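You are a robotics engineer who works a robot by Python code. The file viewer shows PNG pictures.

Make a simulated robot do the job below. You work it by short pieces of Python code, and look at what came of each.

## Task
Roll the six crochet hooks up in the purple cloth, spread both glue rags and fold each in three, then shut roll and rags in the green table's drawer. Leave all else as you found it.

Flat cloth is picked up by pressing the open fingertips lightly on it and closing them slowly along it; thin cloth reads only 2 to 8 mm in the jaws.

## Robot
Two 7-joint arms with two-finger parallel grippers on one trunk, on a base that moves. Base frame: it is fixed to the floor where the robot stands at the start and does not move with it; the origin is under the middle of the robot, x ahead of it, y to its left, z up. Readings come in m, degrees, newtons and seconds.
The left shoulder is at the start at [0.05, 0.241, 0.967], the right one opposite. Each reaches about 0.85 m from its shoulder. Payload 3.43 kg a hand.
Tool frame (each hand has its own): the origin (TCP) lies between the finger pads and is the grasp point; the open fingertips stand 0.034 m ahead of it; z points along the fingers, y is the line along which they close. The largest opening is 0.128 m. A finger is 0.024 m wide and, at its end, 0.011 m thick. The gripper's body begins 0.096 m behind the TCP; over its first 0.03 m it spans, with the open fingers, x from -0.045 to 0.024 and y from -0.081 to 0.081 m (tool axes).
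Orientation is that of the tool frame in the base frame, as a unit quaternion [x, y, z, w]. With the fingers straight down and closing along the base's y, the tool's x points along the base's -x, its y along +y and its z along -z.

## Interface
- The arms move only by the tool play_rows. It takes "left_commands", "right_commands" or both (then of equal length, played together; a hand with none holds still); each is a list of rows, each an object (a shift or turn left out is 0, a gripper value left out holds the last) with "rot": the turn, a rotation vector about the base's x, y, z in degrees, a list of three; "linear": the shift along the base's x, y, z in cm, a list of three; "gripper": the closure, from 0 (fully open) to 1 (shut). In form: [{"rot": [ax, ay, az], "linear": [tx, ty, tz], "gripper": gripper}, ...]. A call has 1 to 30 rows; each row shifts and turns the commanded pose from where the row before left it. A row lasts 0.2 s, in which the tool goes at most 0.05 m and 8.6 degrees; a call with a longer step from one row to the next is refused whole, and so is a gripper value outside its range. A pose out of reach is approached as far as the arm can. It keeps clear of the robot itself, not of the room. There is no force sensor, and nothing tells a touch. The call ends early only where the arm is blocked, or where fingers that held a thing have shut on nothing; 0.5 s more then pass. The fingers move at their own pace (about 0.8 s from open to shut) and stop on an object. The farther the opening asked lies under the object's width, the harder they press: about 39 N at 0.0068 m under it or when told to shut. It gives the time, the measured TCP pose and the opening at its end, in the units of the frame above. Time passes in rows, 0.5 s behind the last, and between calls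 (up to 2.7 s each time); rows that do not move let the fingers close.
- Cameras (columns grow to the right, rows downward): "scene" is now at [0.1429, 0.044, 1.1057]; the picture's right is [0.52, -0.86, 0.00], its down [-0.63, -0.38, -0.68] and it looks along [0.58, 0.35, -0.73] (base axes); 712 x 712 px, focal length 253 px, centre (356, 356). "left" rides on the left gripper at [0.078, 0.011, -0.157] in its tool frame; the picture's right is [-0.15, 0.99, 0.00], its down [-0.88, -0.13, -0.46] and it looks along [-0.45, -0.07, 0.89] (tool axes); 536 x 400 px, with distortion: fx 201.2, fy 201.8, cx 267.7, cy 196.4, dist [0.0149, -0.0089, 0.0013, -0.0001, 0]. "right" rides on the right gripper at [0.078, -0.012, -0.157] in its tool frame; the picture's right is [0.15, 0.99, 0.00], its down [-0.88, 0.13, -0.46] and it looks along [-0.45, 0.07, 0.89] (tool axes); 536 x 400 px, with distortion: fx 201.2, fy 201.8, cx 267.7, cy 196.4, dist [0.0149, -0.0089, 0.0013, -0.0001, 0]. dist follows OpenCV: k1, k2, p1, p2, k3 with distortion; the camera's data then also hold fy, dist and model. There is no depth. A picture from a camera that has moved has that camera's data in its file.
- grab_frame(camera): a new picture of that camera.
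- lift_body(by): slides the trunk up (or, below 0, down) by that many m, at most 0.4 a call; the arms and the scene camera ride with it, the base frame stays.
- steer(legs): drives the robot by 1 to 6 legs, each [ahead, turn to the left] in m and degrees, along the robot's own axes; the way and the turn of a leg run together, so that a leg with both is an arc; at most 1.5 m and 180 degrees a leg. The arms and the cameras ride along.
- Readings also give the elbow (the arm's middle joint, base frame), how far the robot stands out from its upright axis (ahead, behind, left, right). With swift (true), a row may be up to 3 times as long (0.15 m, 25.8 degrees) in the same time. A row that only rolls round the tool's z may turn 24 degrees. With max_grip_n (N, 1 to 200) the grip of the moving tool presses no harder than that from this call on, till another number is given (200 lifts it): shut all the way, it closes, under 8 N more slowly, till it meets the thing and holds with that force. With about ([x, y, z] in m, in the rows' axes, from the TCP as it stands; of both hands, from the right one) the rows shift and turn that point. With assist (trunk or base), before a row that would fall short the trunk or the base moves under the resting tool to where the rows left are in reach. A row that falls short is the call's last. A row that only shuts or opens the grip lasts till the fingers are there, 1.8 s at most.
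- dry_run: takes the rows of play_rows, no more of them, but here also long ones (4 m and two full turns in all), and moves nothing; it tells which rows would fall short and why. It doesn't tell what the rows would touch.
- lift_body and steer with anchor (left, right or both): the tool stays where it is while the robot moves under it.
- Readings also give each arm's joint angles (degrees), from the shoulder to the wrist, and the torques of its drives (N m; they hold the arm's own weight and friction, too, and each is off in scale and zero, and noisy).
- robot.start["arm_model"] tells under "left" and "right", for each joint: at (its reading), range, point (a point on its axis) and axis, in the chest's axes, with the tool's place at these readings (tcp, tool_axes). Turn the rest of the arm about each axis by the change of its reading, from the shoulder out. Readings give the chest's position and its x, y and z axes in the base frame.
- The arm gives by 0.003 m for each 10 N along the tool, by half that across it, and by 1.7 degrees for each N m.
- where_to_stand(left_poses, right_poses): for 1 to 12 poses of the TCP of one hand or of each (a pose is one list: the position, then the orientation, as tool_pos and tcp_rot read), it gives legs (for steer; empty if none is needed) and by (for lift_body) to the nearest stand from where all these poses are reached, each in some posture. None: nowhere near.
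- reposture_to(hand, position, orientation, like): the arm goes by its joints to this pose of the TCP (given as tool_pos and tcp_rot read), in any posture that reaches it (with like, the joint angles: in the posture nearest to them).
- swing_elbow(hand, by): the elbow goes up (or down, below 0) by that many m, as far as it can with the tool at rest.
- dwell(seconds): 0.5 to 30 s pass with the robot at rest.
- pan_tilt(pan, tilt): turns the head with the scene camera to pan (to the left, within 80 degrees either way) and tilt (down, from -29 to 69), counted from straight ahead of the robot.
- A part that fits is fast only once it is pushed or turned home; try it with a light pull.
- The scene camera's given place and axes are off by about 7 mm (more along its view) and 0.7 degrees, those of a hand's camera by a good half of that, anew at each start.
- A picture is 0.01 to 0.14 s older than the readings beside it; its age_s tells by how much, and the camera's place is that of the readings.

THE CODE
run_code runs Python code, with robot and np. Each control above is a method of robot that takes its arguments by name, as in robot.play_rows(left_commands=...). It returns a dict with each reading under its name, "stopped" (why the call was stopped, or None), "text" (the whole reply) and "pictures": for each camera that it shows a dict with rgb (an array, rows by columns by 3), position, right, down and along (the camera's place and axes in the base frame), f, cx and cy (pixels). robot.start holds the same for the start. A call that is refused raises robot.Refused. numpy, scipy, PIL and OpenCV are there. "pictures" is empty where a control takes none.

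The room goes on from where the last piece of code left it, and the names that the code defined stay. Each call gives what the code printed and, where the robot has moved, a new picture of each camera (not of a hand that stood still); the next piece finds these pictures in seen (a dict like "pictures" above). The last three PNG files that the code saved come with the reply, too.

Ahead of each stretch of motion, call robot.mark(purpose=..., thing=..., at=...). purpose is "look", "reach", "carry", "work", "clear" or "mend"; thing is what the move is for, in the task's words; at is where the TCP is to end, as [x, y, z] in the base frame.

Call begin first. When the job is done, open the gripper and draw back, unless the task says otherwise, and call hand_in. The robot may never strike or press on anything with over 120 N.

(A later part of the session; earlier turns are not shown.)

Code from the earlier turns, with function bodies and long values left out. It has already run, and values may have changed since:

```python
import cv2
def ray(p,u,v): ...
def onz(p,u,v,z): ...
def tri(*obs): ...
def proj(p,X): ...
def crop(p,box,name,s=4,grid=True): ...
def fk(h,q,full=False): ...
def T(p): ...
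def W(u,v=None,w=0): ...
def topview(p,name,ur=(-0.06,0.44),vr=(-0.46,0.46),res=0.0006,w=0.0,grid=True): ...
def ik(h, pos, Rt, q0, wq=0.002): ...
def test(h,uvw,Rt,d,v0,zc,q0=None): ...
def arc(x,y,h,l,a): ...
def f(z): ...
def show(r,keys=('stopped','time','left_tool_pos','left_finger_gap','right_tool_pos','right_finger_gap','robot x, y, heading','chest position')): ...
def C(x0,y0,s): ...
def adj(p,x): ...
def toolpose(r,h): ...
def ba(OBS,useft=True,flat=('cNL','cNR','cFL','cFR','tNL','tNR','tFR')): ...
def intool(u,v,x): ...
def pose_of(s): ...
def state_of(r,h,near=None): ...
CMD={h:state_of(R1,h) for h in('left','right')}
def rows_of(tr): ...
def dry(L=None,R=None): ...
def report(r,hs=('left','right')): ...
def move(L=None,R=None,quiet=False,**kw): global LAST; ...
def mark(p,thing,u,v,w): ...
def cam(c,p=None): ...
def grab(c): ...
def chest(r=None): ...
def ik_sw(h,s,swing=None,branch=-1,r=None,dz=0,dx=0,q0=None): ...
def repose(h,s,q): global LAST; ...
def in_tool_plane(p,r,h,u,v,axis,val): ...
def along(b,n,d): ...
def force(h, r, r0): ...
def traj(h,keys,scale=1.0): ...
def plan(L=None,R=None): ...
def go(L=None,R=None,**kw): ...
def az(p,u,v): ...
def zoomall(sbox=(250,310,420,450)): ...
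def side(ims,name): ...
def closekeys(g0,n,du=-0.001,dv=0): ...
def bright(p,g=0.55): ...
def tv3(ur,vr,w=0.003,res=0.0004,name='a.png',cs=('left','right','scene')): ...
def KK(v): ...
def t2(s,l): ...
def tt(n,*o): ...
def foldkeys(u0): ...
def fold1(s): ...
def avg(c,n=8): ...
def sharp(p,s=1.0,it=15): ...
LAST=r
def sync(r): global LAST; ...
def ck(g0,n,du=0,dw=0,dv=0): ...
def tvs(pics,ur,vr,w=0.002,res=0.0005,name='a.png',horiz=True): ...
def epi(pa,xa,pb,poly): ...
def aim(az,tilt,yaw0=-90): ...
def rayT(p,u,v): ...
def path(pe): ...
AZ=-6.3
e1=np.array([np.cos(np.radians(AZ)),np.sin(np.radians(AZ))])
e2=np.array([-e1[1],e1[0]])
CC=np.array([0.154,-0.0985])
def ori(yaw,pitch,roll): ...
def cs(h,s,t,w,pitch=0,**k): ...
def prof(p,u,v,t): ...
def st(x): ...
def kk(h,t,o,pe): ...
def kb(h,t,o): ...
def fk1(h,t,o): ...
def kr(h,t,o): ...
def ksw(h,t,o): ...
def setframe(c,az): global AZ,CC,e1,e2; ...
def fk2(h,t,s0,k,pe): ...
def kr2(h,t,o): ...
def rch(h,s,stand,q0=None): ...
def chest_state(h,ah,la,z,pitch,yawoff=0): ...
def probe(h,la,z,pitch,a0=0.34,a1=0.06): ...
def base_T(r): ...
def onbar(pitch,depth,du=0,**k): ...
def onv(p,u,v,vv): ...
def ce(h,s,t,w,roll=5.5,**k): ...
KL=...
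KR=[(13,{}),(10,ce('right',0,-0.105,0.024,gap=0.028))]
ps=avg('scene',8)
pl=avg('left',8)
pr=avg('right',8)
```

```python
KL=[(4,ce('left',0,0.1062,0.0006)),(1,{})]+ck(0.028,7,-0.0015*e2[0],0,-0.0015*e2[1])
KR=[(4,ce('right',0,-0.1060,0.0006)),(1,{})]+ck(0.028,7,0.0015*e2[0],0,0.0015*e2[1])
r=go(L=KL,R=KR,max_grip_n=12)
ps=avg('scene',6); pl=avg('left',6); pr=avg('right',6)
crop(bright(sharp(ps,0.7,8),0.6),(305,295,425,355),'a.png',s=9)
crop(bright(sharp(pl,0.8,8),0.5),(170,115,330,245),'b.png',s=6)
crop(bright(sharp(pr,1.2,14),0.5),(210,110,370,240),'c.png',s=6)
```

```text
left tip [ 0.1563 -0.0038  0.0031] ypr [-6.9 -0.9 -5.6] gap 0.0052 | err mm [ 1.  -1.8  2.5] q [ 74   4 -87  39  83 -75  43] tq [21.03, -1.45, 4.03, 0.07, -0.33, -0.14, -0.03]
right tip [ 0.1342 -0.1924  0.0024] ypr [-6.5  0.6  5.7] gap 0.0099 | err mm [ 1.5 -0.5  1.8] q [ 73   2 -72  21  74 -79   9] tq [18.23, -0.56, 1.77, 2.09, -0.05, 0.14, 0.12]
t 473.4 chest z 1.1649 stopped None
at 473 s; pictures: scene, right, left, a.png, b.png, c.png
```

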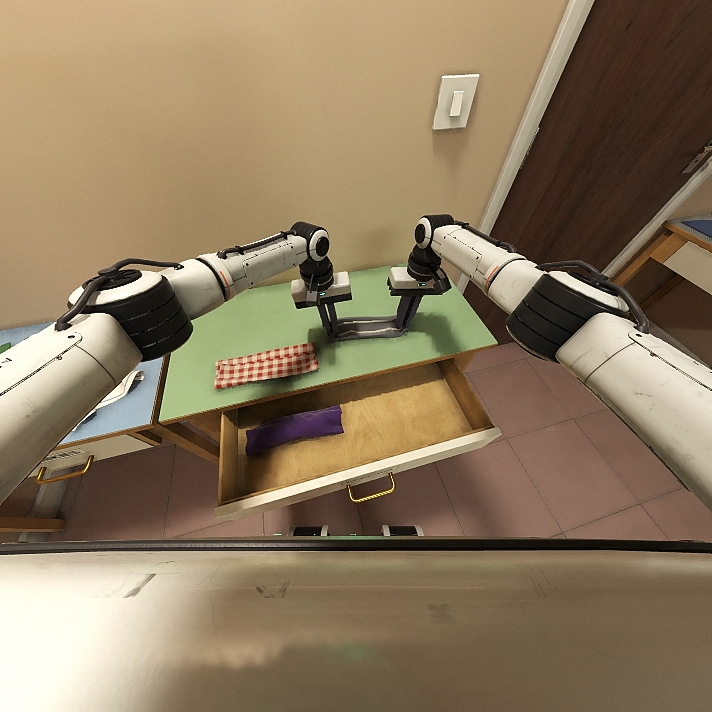

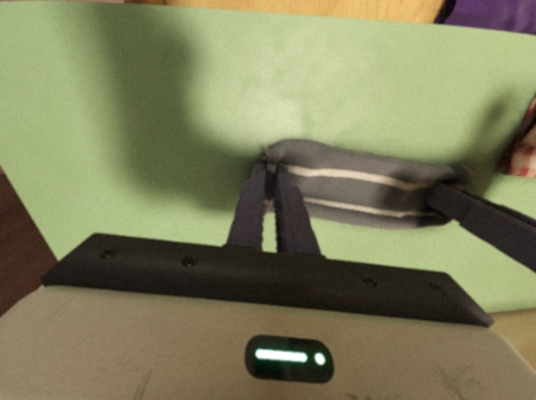

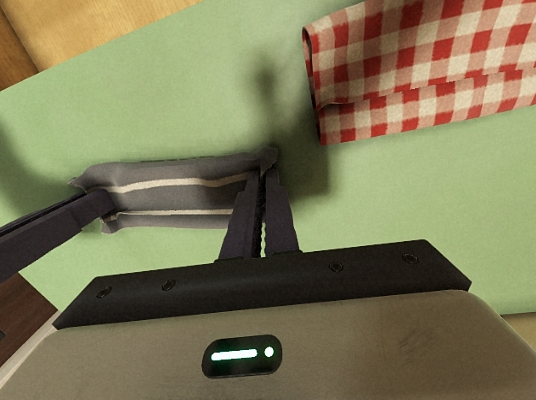

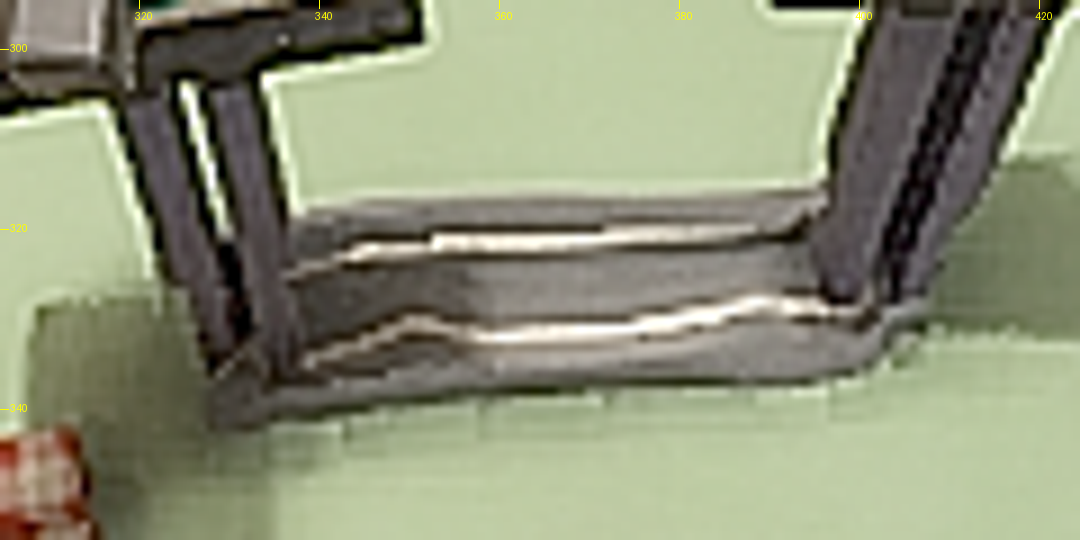

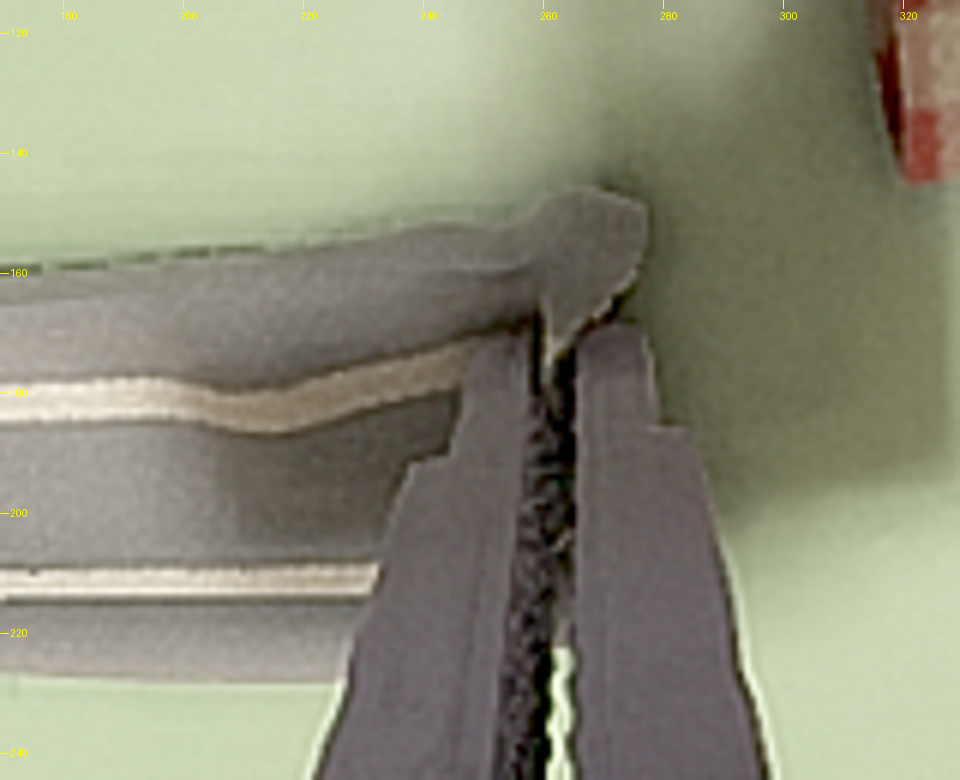

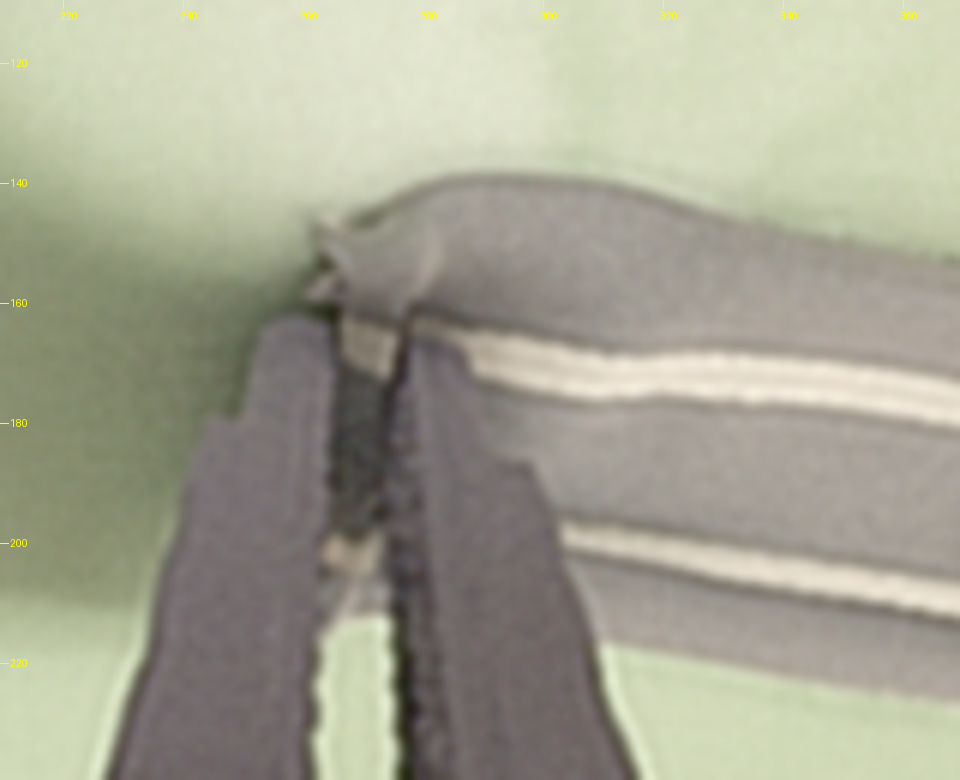

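```python
mark('carry','grey striped glue rag, folded',-0.085,-0.045,-0.105)
r=go(L=[(2,ce('left',0,0.097,0.010)),(3,ce('left',-0.015,0.100,0.04))],R=[(2,ce('right',0,-0.097,0.010)),(3,ce('right',-0.015,-0.100,0.04))])
ps=avg('scene',6); pl=avg('left',6); pr=avg('right',6)
crop(bright(sharp(ps,0.7,8),0.6),(305,295,435,355),'a.png',s=9)
crop(bright(sharp(pl,0.8,8),0.5),(50,115,330,255),'b.png',s=4)
crop(bright(sharp(pr,1.2,14),0.5),(210,110,490,250),'c.png',s=4)
```

```text
left tip [0.142  0.0035 0.0399] ypr [-6.9 -0.6 -5.7] gap 0.0055 | err mm [ 1.  -0.6 -0.1] q [ 78  10 -89  53  85 -78  51] tq [22.99, 0.12, 6.94, 0.16, -0.37, -0.42, -0.02]
right tip [ 0.1183 -0.1945  0.0395] ypr [-6.5  0.5  5.8] gap 0.0101 | err mm [ 1.   0.1 -0.5] q [ 74  12 -75  42  76 -84  20] tq [21.4, 0.68, 3.43, 1.48, -0.27, -0.09, 0.09]
t 474.9 chest z 1.1653 stopped None
at 475 s; pictures: scene, right, left, a.png, b.png, c.png
```

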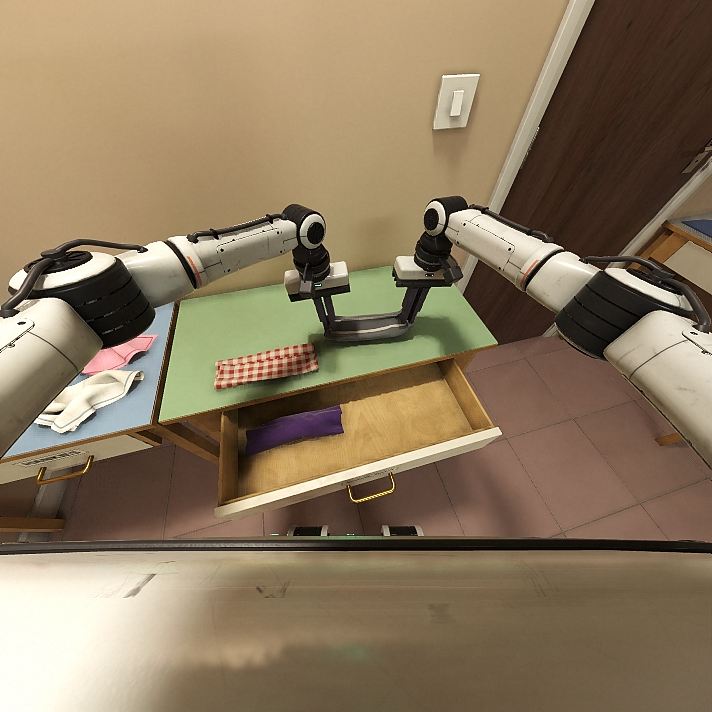

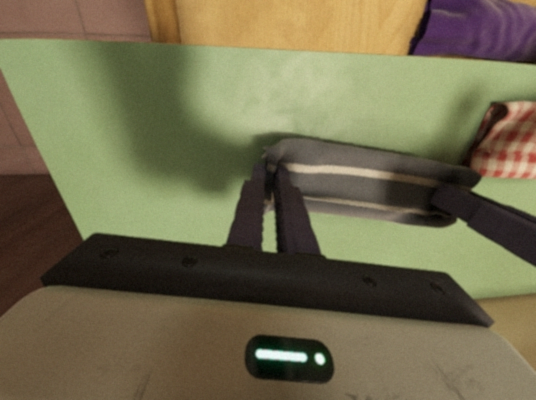

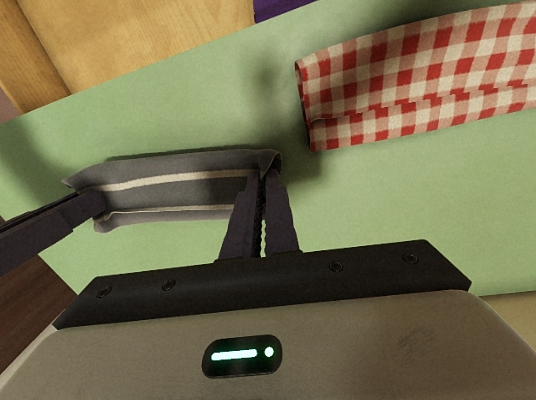

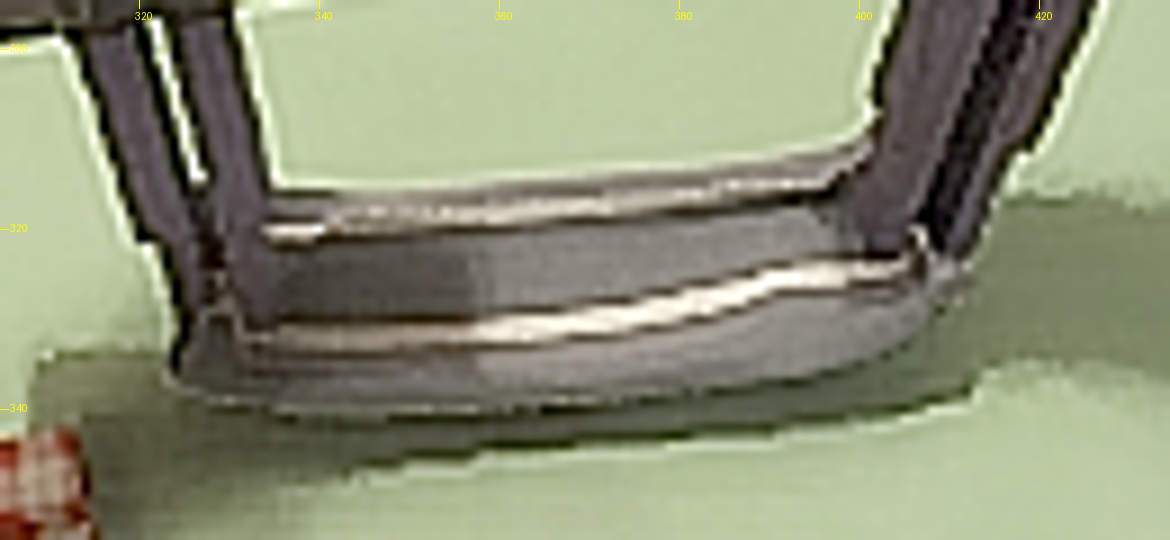

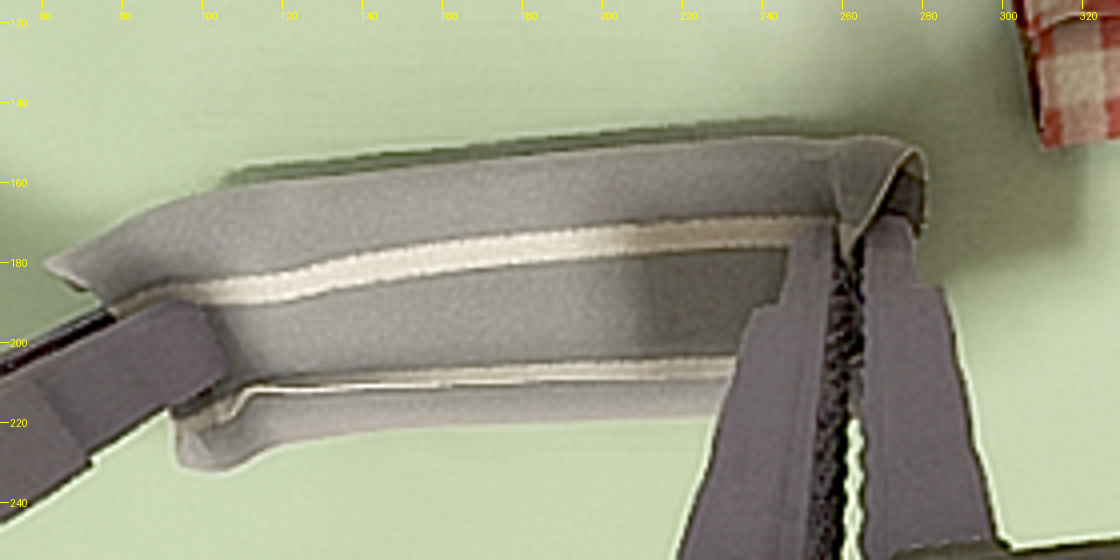

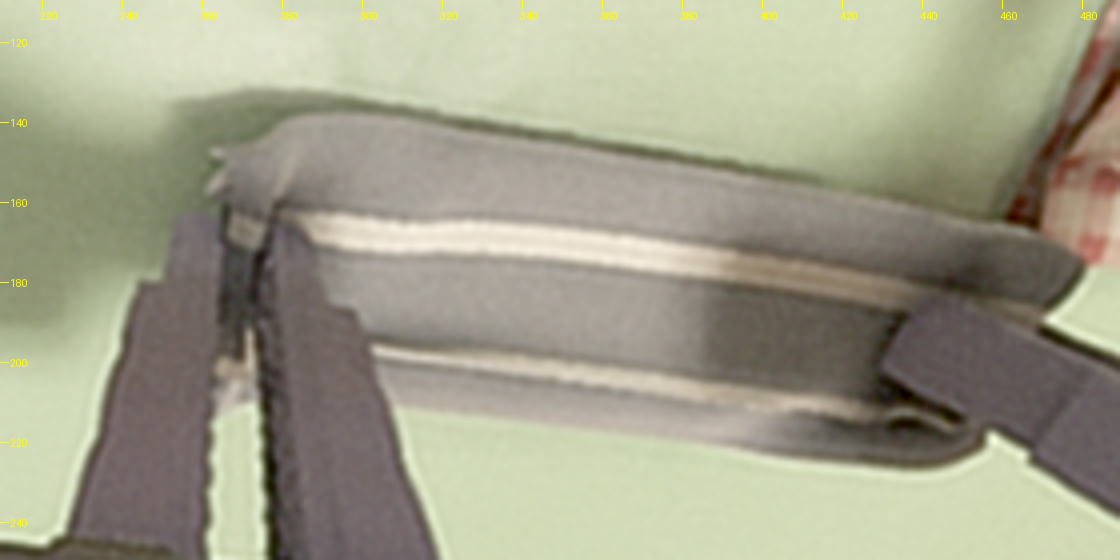

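```python
KL=[];KR=[]
for n,c,az,w_ in [(3,(0.07,-0.104),-6,0.06),(4,(-0.06,-0.116),-4,0.055),(3,(-0.10,-0.12),-3,0.0),(4,(-0.105,-0.12),-3,-0.08),(4,(-0.105,-0.12),-3,-0.1055)]:
    setframe(c,az);KL.append((n,ce('left',0,0.1005,w_)));KR.append((n,ce('right',0,-0.1005,w_)))
r=go(L=KL,R=KR)
ps=avg('scene',6); pl=avg('left',6); pr=avg('right',6)
crop(bright(sharp(ps,0.7,8),0.6),(305,370,505,490),'a.png',s=6)
crop(bright(sharp(pl,0.8,8),0.5),(50,115,330,255),'b.png',s=4)
crop(bright(sharp(pr,1.2,14),0.5),(210,110,490,250),'c.png',s=4)
```

```text
left tip [-0.0988 -0.0206 -0.106 ] ypr [-3.3 -0.3 -5.8] gap 0.0055 | err mm [ 0.9 -1.  -0.5] q [  62   12 -104   90   60  -66   98] tq [16.99, -1.43, 7.37, 2.67, -0.07, -0.58, 0.01]
right tip [-0.1091 -0.2195 -0.1067] ypr [-3.2  0.4  5.7] gap 0.0101 | err mm [ 1.1  0.8 -1.2] q [ 48  47 -81  96  63 -68  38] tq [13.26, 5.79, 4.29, 2.63, -0.19, -0.12, 0.16]
t 479.0 chest z 1.1659 stopped None
at 479 s; pictures: scene, right, left, a.png, b.png, c.png
```

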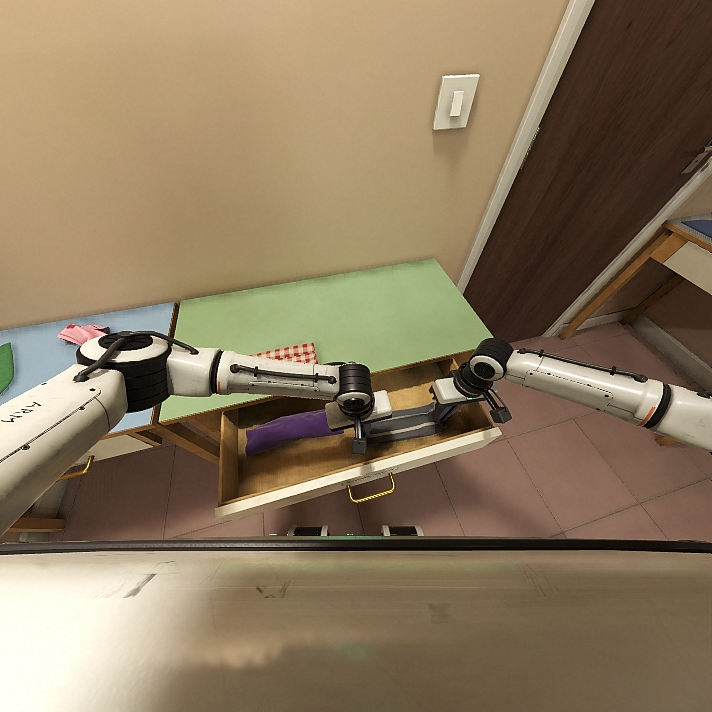

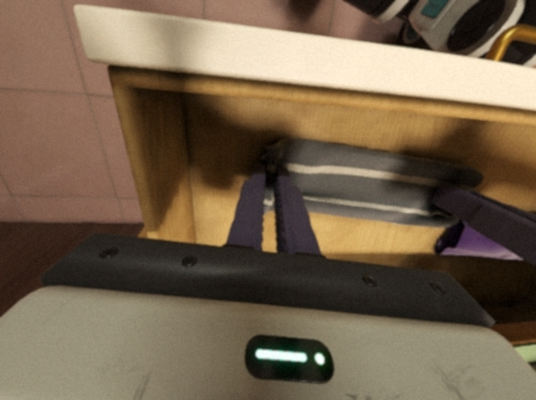

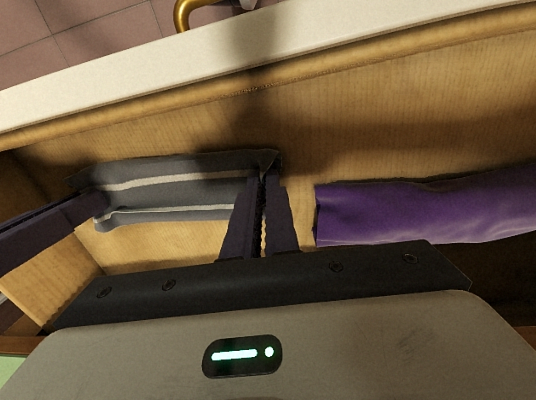

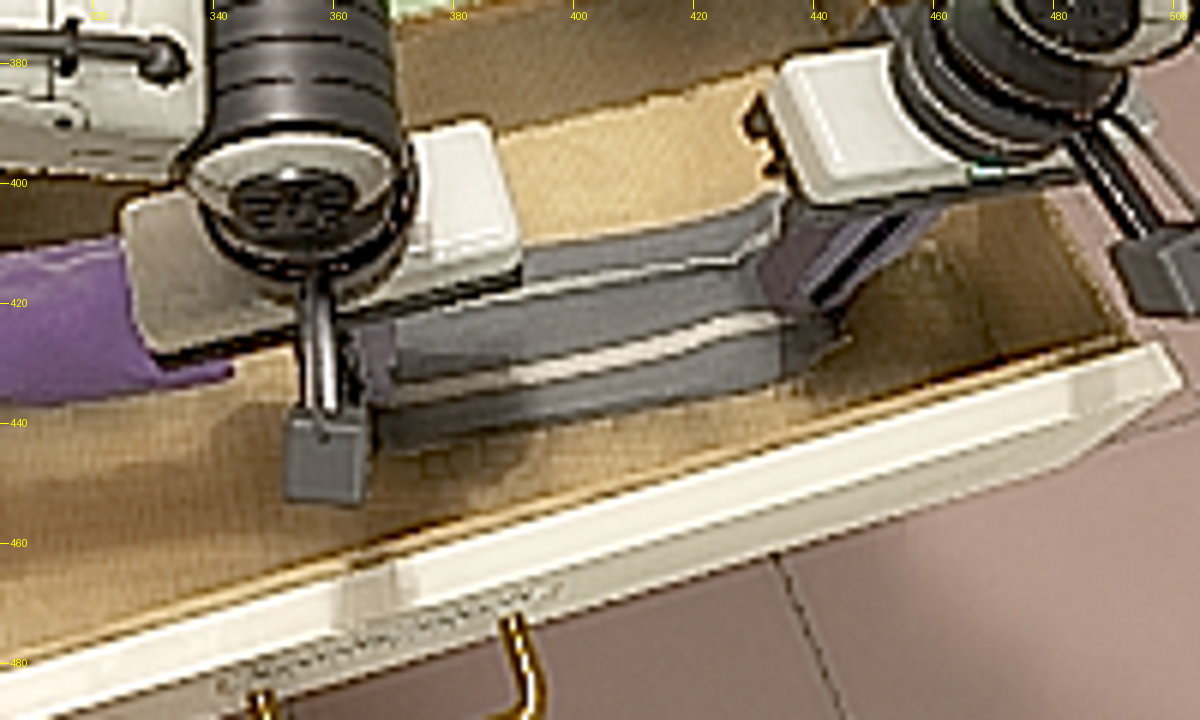

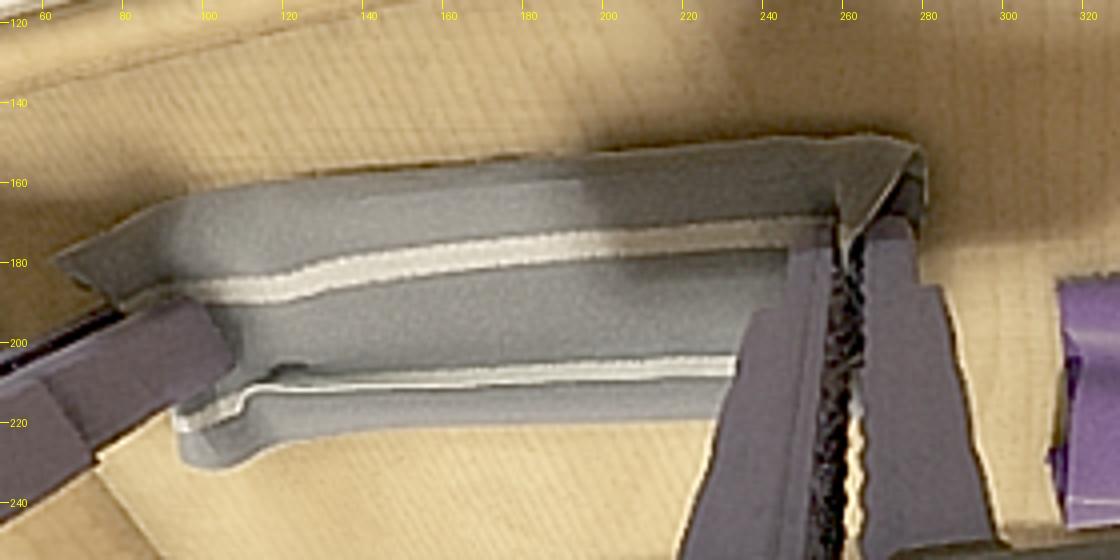

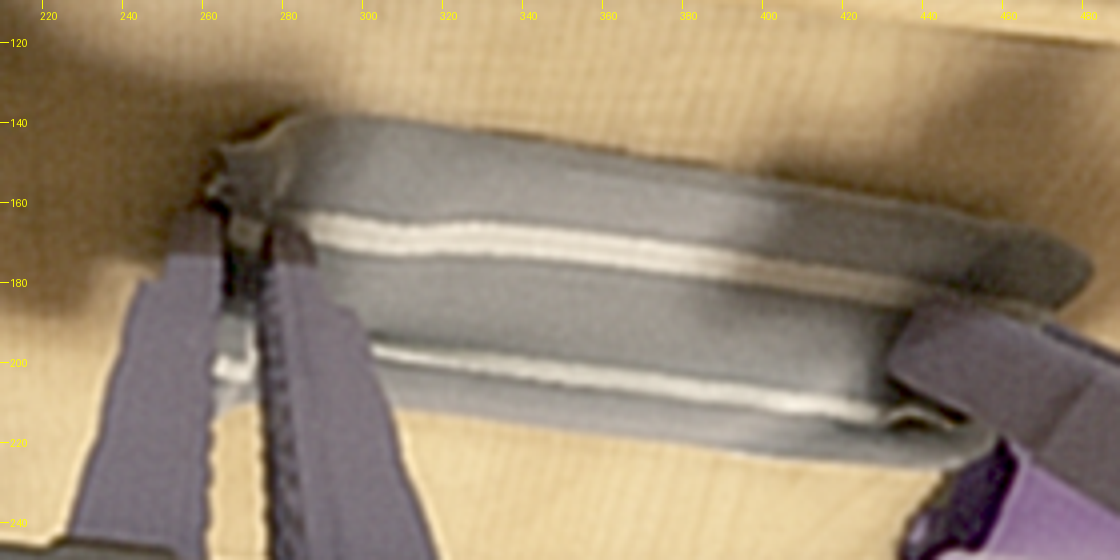

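```python
r=go(L=[(2,ce('left',0,0.1005,-0.1115))],R=[(2,ce('right',0,-0.1005,-0.1105))])
eL=state_of(r,'left',0)[2]-CMD['left'][2];eR=state_of(r,'right',0)[2]-CMD['right'][2]
print(eL,eR)
```

```text
left tip [-0.0984 -0.0205 -0.1122] ypr [-3.3 -0.3 -5.8] gap 0.0055 | err mm [ 1.3 -0.9 -0.7] q [  61   11 -104   89   59  -66   98] tq [15.4, -1.02, 6.89, 2.71, -0.13, -0.45, -0.07]
right tip [-0.1094 -0.2201 -0.1113] ypr [-3.2  0.3  5.6] gap 0.0101 | err mm [ 0.9  0.2 -0.8] q [ 48  47 -81  95  63 -67  38] tq [12.48, 4.76, 4.3, 2.47, -0.27, -0.06, 0.12]
t 479.7 chest z 1.1659 stopped None
-0.0007230559675576592 -0.0008377132152957295
at 480 s; pictures: scene, right, left
```

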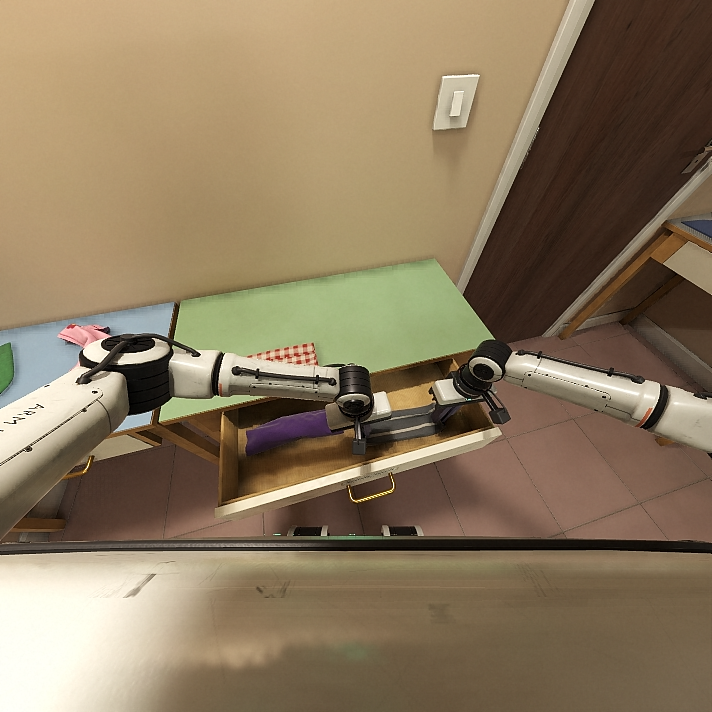

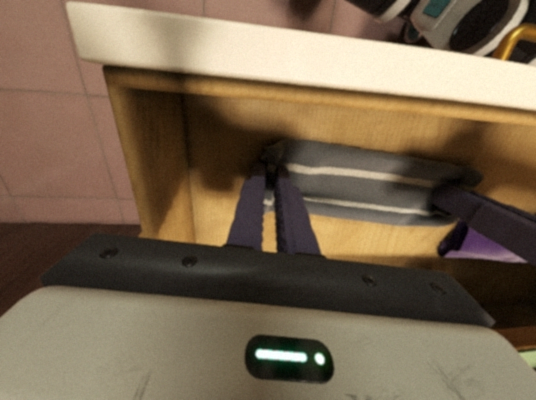

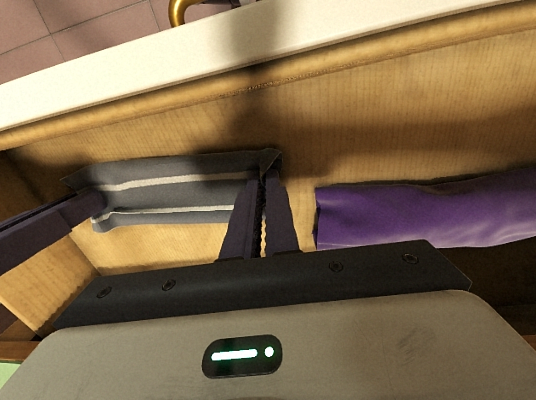

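```python
ps=avg('scene',8); pl=avg('left',10); pr=avg('right',10)
print('right wall foot',epi(pr,(191,215),pl,[(72,230),(103,274)]))
def patch(p,w_,ur,vr):
    g=np.array(topview(p,None,ur=ur,vr=vr,res=0.001,w=w_,grid=False)).astype(np.float32).mean(2);g=np.log(g+5)
    return cv2.GaussianBlur(g,(0,0),1.5)-cv2.GaussianBlur(g,(0,0),6)
for name,a,b,ur,vr in [('L/R',pl,pr,(-0.172,-0.150),(-0.17,-0.06)),('L/R2',pl,pr,(-0.045,-0.005),(-0.17,-0.07)),('L/S',pl,ps,(-0.155,-0.10),(0.05,0.16))]:
    ws=np.arange(-0.135,-0.10,0.002);sc_=[np.corrcoef(patch(a,w_,ur,vr).ravel(),patch(b,w_,ur,vr).ravel())[0,1] for w_ in ws]
    print(name,ws[np.argmax(sc_)].round(3),np.round(sc_,2))
crop(bright(sharp(pl,0.8,8),0.5),(30,115,340,285),'b.png',s=4)
crop(bright(sharp(pr,1.2,14),0.5),(170,90,500,270),'c.png',s=4)
```

```text
right wall foot (array([-0.0523, -0.3032, -0.1232]), [0.0001, 0.0001])
L/R -0.113 [0.51 0.52 0.5  0.5  0.54 0.61 0.64 0.67 0.71 0.78 0.87 0.93 0.83 0.75 0.69 0.64 0.63 0.61]
L/R2 -0.103 [ 0.05  0.02 -0.02 -0.04 -0.04 -0.01  0.01  0.02  0.02  0.01  0.01  0.01  0.03  0.08  0.18  0.27  0.28  0.25]
L/S -0.115 [0.65 0.65 0.66 0.68 0.7  0.71 0.72 0.74 0.75 0.75 0.76 0.76 0.75 0.74 0.73 0.71 0.7  0.69]
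at 480 s; pictures: b.png, c.png
```

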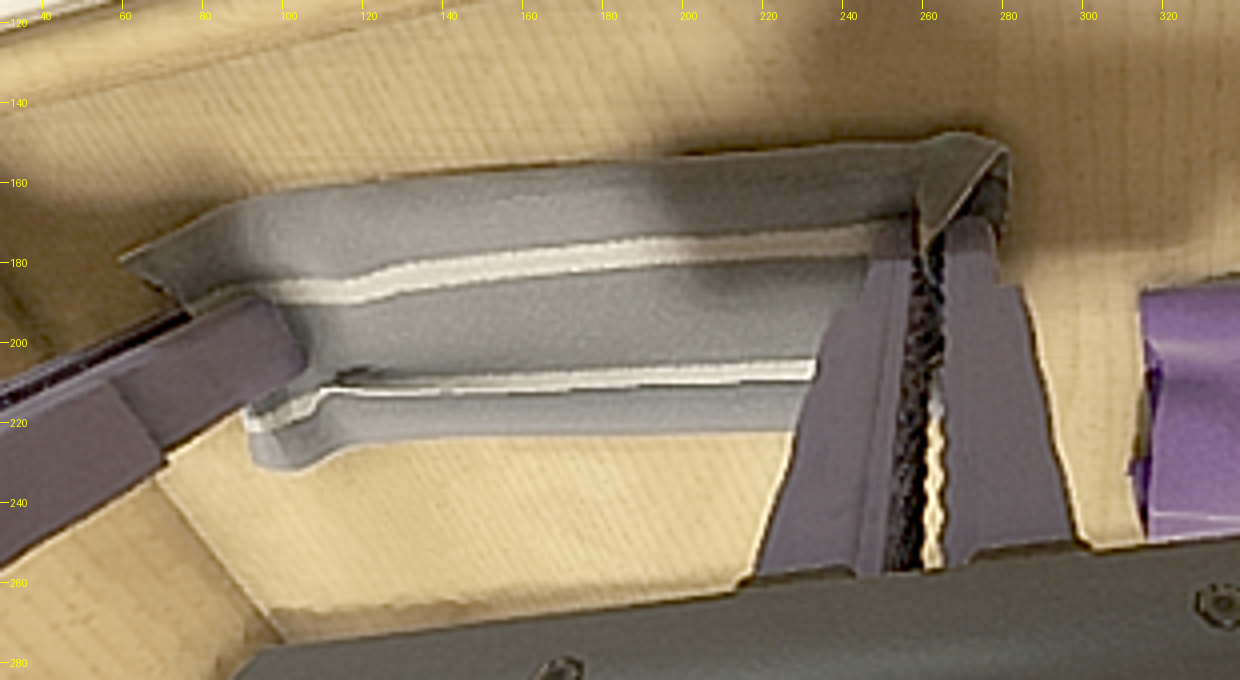

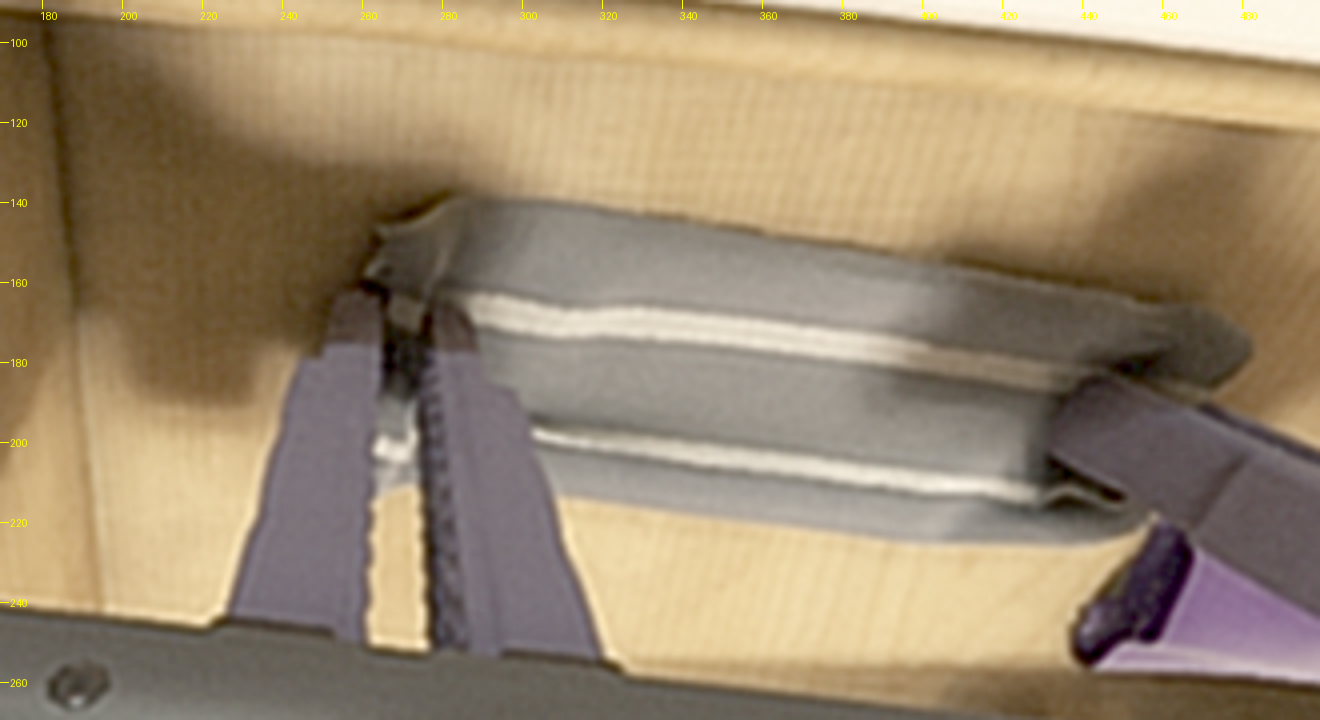

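```python
r=go(L=[(2,ce('left',0,0.1005,-0.1165))],R=[(2,ce('right',0,-0.1005,-0.1160))])
zL=state_of(r,'left',0)[2];zR=state_of(r,'right',0)[2];print(zL,zR)
mark('clear','grey striped glue rag, folded',-0.10,-0.005,-0.09)
wL=max(zL,-0.1165);wR=max(zR,-0.116)
def rel(h,sg,w_): return [(4,ce(h,0,sg*0.1085,w_+0.001,gap=0.024)),(2,{}),(3,ce(h,0,sg*0.112,w_+0.03))]
r=go(L=rel('left',1,wL),R=rel('right',-1,wR),max_grip_n=200)
ps=avg('scene',6); pl=avg('left',6); pr=avg('right',6)
crop(bright(sharp(ps,0.7,8),0.6),(305,370,505,490),'a.png',s=6)
crop(bright(sharp(pl,0.8,8),0.5),(50,115,330,255),'b.png',s=4)
crop(bright(sharp(pr,1.2,14),0.5),(210,110,490,250),'c.png',s=4)
```

```text
left tip [-0.0986 -0.0208 -0.115 ] ypr [-3.3 -0.3 -5.8] gap 0.0055 | err mm [ 1.2 -1.1  1.5] q [  61   11 -104   88   59  -65   98] tq [13.84, -0.73, 5.52, 1.53, -0.21, -0.46, -0.05]
right tip [-0.1092 -0.22   -0.1154] ypr [-3.2  0.4  5.7] gap 0.0101 | err mm [1.  0.3 0.6] q [ 47  46 -81  95  63 -67  38] tq [11.74, 5.55, 3.85, 2.24, -0.27, -0.11, 0.11]
t 480.4 chest z 1.166 stopped None
-0.11502305596755769 -0.11543112926351684
left tip [-0.098  -0.0087 -0.086 ] ypr [-3.  -0.2 -5.7] gap 0.0244 | err mm [ 1.1 -0.6 -1. ] q [  64   14 -104   95   61  -68  100] tq [16.16, -2.61, 8.06, 2.42, -0.06, 0.05, -0.1]
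right tip [-0.1105 -0.2323 -0.0861] ypr [-3.1  0.3  5.6] gap 0.0242 | err mm [ 0.3 -0.4 -0.7] q [ 49  50 -80  99  65 -70  38] tq [13.07, 3.67, 4.47, 2.64, 0.05, 0.15, 0.04]
t 482.7 chest z 1.1647 stopped None
at 483 s; pictures: scene, right, left, a.png, b.png, c.png
```

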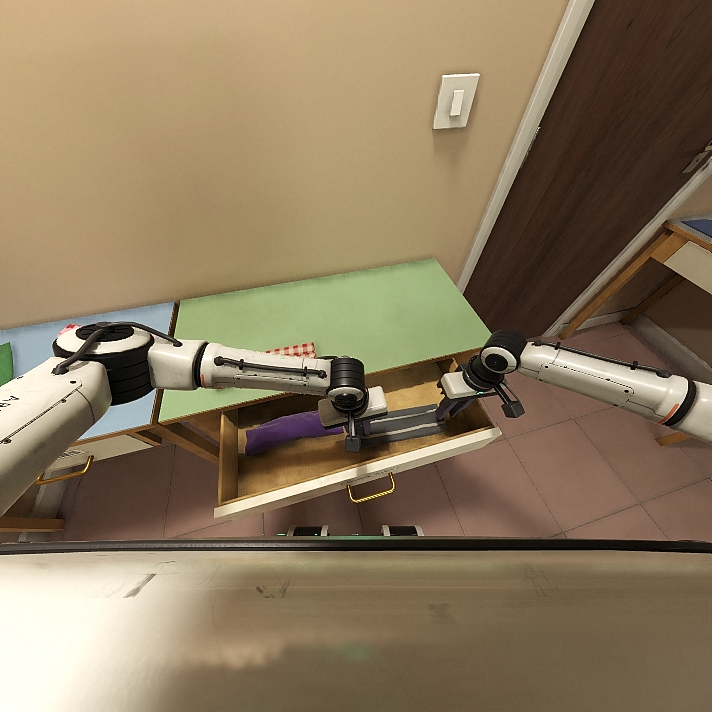

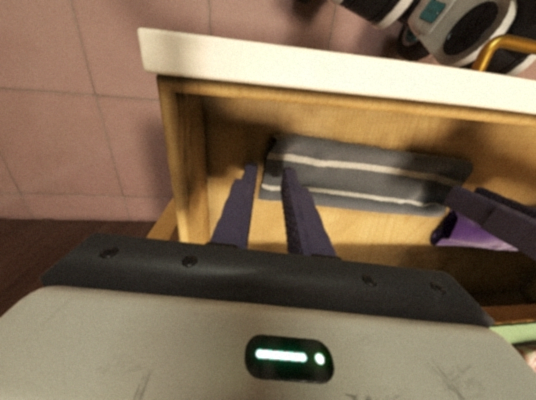

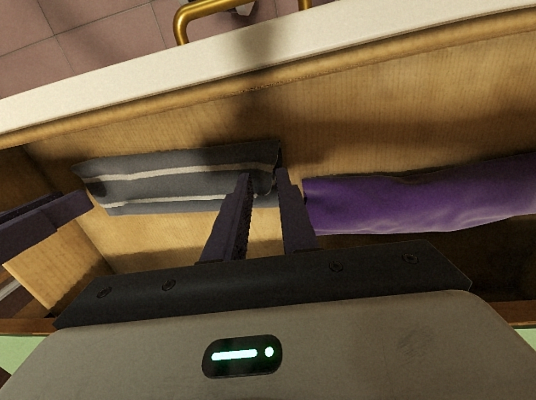

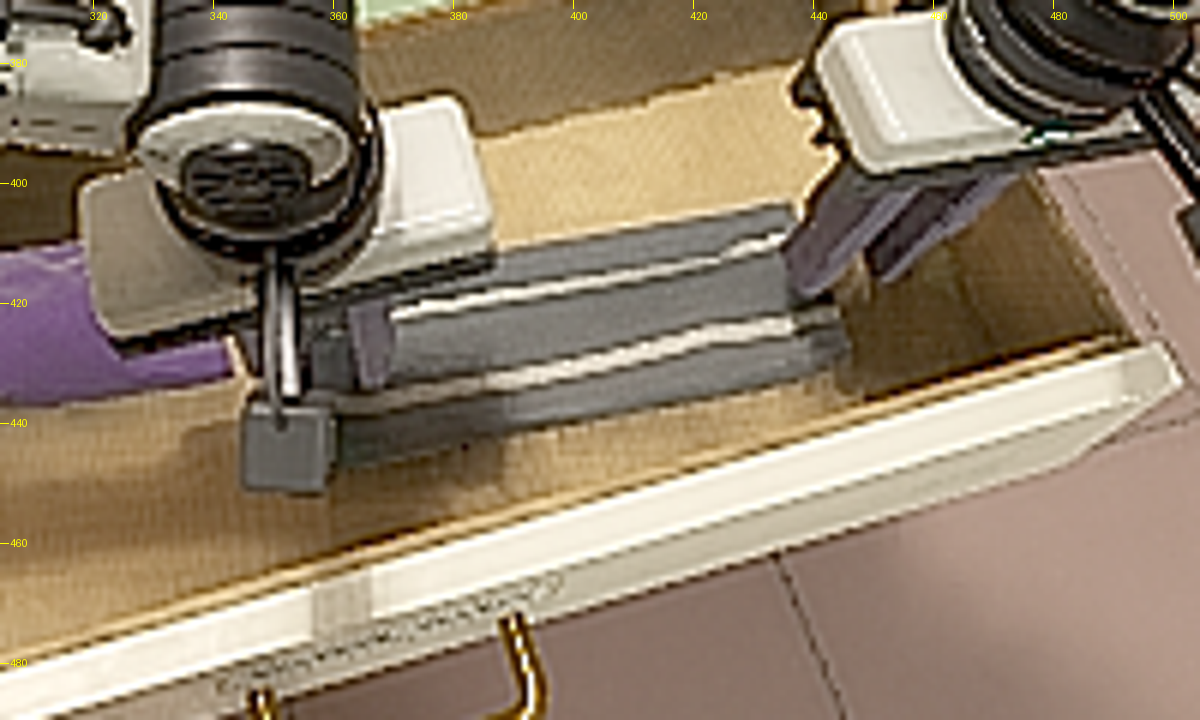

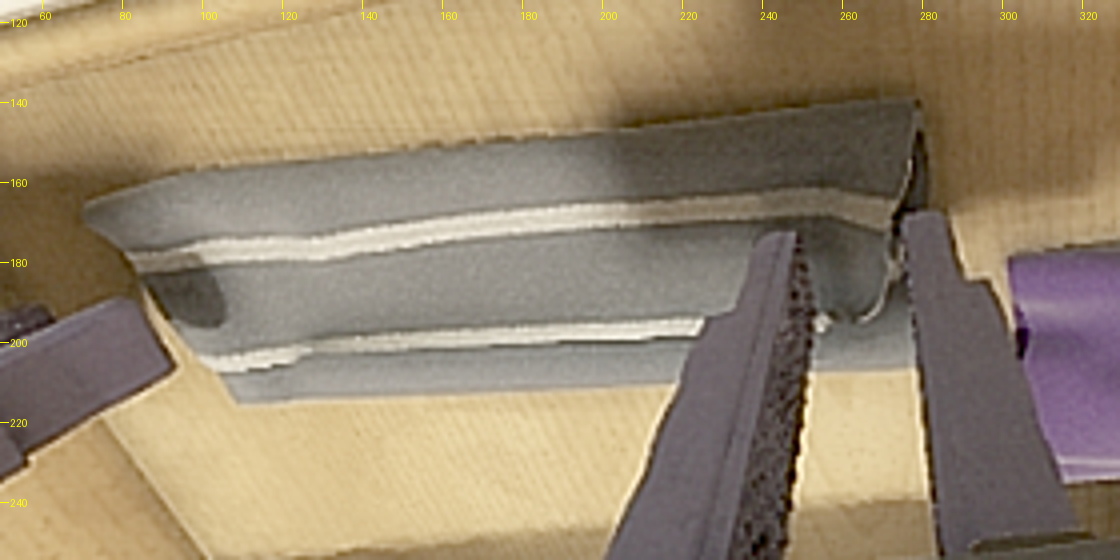

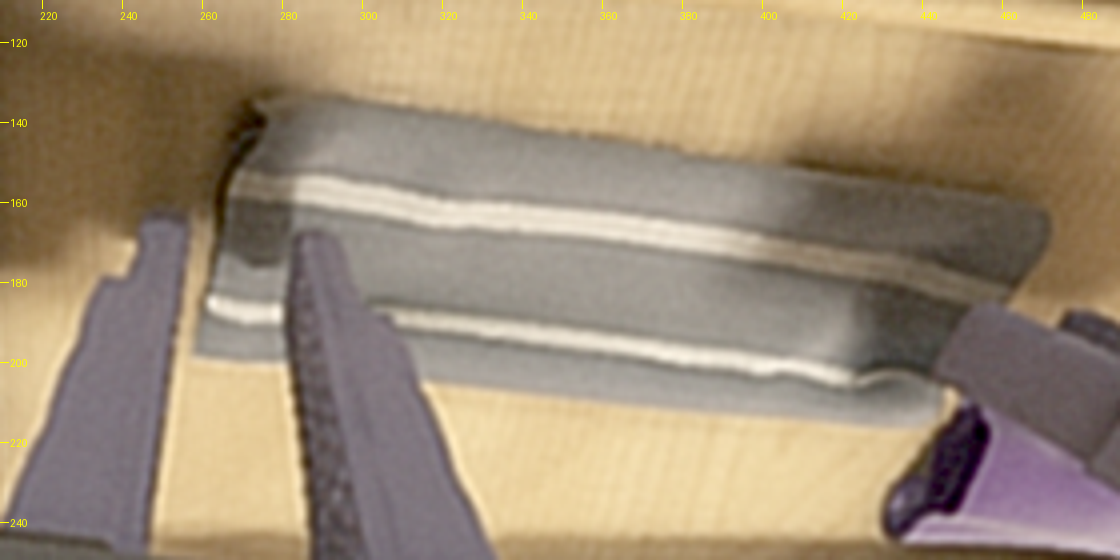

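```python
ps=avg('scene',8); pl=avg('left',8)
tvs([bright(sharp(ps,0.7,8),0.6),bright(sharp(pl,0.8,6),0.55)],(-0.22,0.04),(-0.08,0.33),res=0.0005,name='a.png',w=-0.114)
tests={'red L':('left',[0.094,0.287,0,0,0,-5]),'red R':('right',[0.085,0.07,0,0,0,5]),
 'drw red L':('left',[-0.135,0.245,-0.115,0,0,-5]),'drw red R':('right',[-0.135,0.045,-0.115,0,0,5]),'handle':('right',[-0.24,0.0,-0.11,90,5,0]),'handle in':('right',[-0.017,0.0,-0.11,90,16,0])}
Q0={h:np.array(LAST[h+'_joint angles']) for h in('left','right')}
for stand in [(-0.441,0.093,-15.3,1.166),(-0.441,0.093,-6,1.166),(-0.441,0.093,0,1.166)]:
    print(stand)
    for k,(h,s) in tests.items(): print('  ',k,*rch(h,s,stand))
```

```text
(-0.441, 0.093, -15.3, 1.166)
   red L [ 73  60 -93  93  83 -68  49] 0.0 0.0
   red R [ 69 -18 -78  34  68 -80  35] 0.0 0.0
   drw red L [  58   59 -115  122   42  -55   97] 0.0 0.0
   drw red R [ 43  11 -88  93  46 -81  67] 0.0 0.0
   handle [  52   19 -112  116   37  -80    5] 0.0 0.0
   handle in [  61    9 -105   85   45  -65  -15] 0.0 0.0
(-0.441, 0.093, -6, 1.166)
   red L [ 73  44 -92  83  83 -72  45] 0.0 0.0
   red R [ 67   0 -78  55  68 -82  47] 0.0 0.0
   drw red L [  63   48 -115  117   49  -57   89] 0.0 0.0
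   drw red R [ 41  20 -85 100  44 -81  74] 0.0 0.0
   handle [  49   25 -112  121   33  -82   12] 0.0 0.0
   handle in [  60   20 -104   94   41  -67   -7] 0.0 0.0
(-0.441, 0.093, 0, 1.166)
   red L [ 74  34 -91  75  83 -74  41] 0.0 0.0
   red R [ 66  10 -77  65  68 -83  53] 0.0 0.0
   drw red L [  64   42 -114  113   53  -58   84] 0.0 0.0
   drw red R [ 39  26 -83 105  43 -80  78] 0.0 0.0
   handle [  47   30 -111  124   30  -83   17] 0.0 0.0
   handle in [  59   27 -103   99   39  -68   -3] 0.0 0.0
at 483 s; pictures: a.png
```

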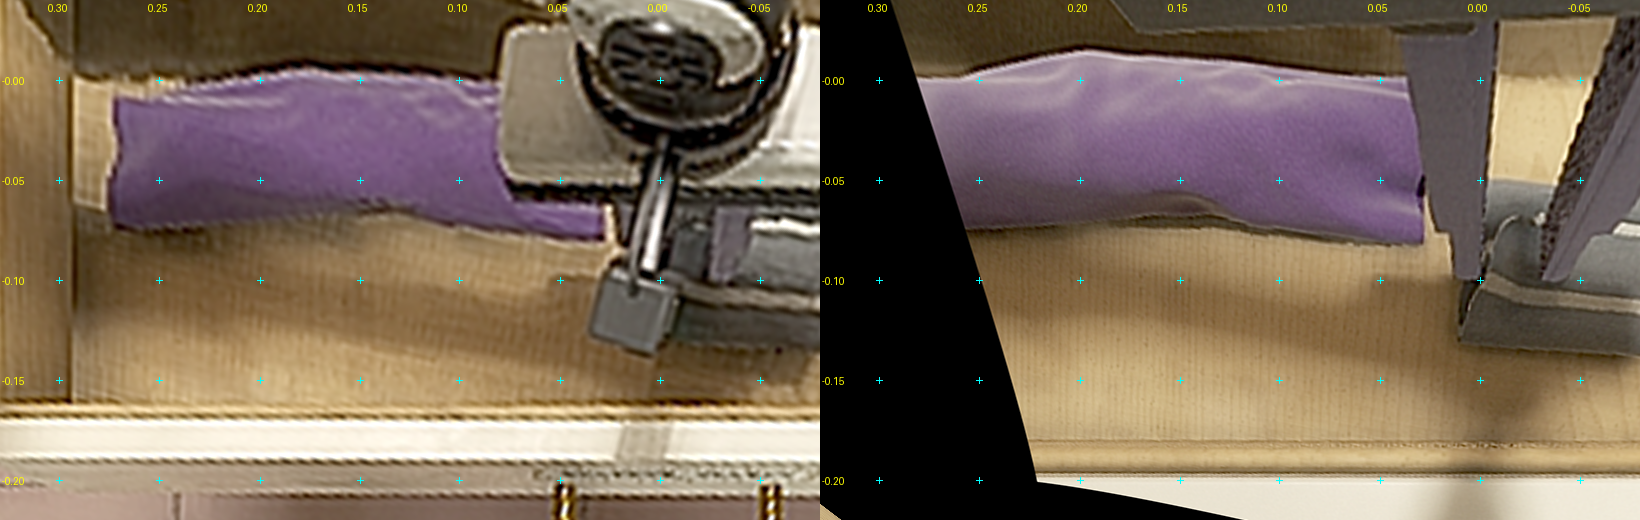

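```python
mark('reach','red checked glue rag, folded',0.092,0.288,0.003)
r=go(L=[(2,dict(w=-0.04)),(4,dict(u=-0.045,v=0.10,w=0.06,gap=0.028))],R=[(2,dict(w=-0.04)),(4,dict(u=-0.06,v=-0.125,w=0.06,gap=0.028))])
r=robot.steer(legs=[[0,11]]);sync(r);print(base_T(r),r['stopped'],CMD)
ps=avg('scene',8); pl=avg('left',8); pr=avg('right',8)
tvs([bright(sharp(ps,0.7,8),0.7),bright(sharp(pl,0.8,6),0.7)],(0.0,0.18),(0.02,0.34),res=0.0004,name='a.png',w=0.003,horiz=False)
```

```text
left tip [-0.044   0.0998  0.059 ] ypr [-3.  -0.4 -5.6] gap 0.0273 | err mm [ 1.  -0.2 -1. ] q [ 79  39 -95 117  77 -78  91] tq [16.9, -1.11, 8.65, 1.1, 0.01, -0.02, -0.02]
right tip [-0.0594 -0.1248  0.0593] ypr [-3.2  0.1  5.6] gap 0.0281 | err mm [ 0.6  0.2 -0.7] q [ 65  35 -75 105  74 -91  54] tq [14.58, 1.73, 4.93, 2.47, -0.03, 0.24, 0.06]
t 484.6 chest z 1.1653 stopped None
(np.float64(-0.4336), np.float64(0.0911), np.float64(-4.1)) None {'left': array([-0.05206159,  0.17333471,  0.05916163,  7.84926574,  0.68658238, -5.54676181,  0.028     ]), 'right': array([-0.02508893, -0.05047064,  0.05886772,  7.6124837 , -1.01596019,  5.60220573,  0.028     ])}
at 486 s; pictures: scene, right, left, a.png
```

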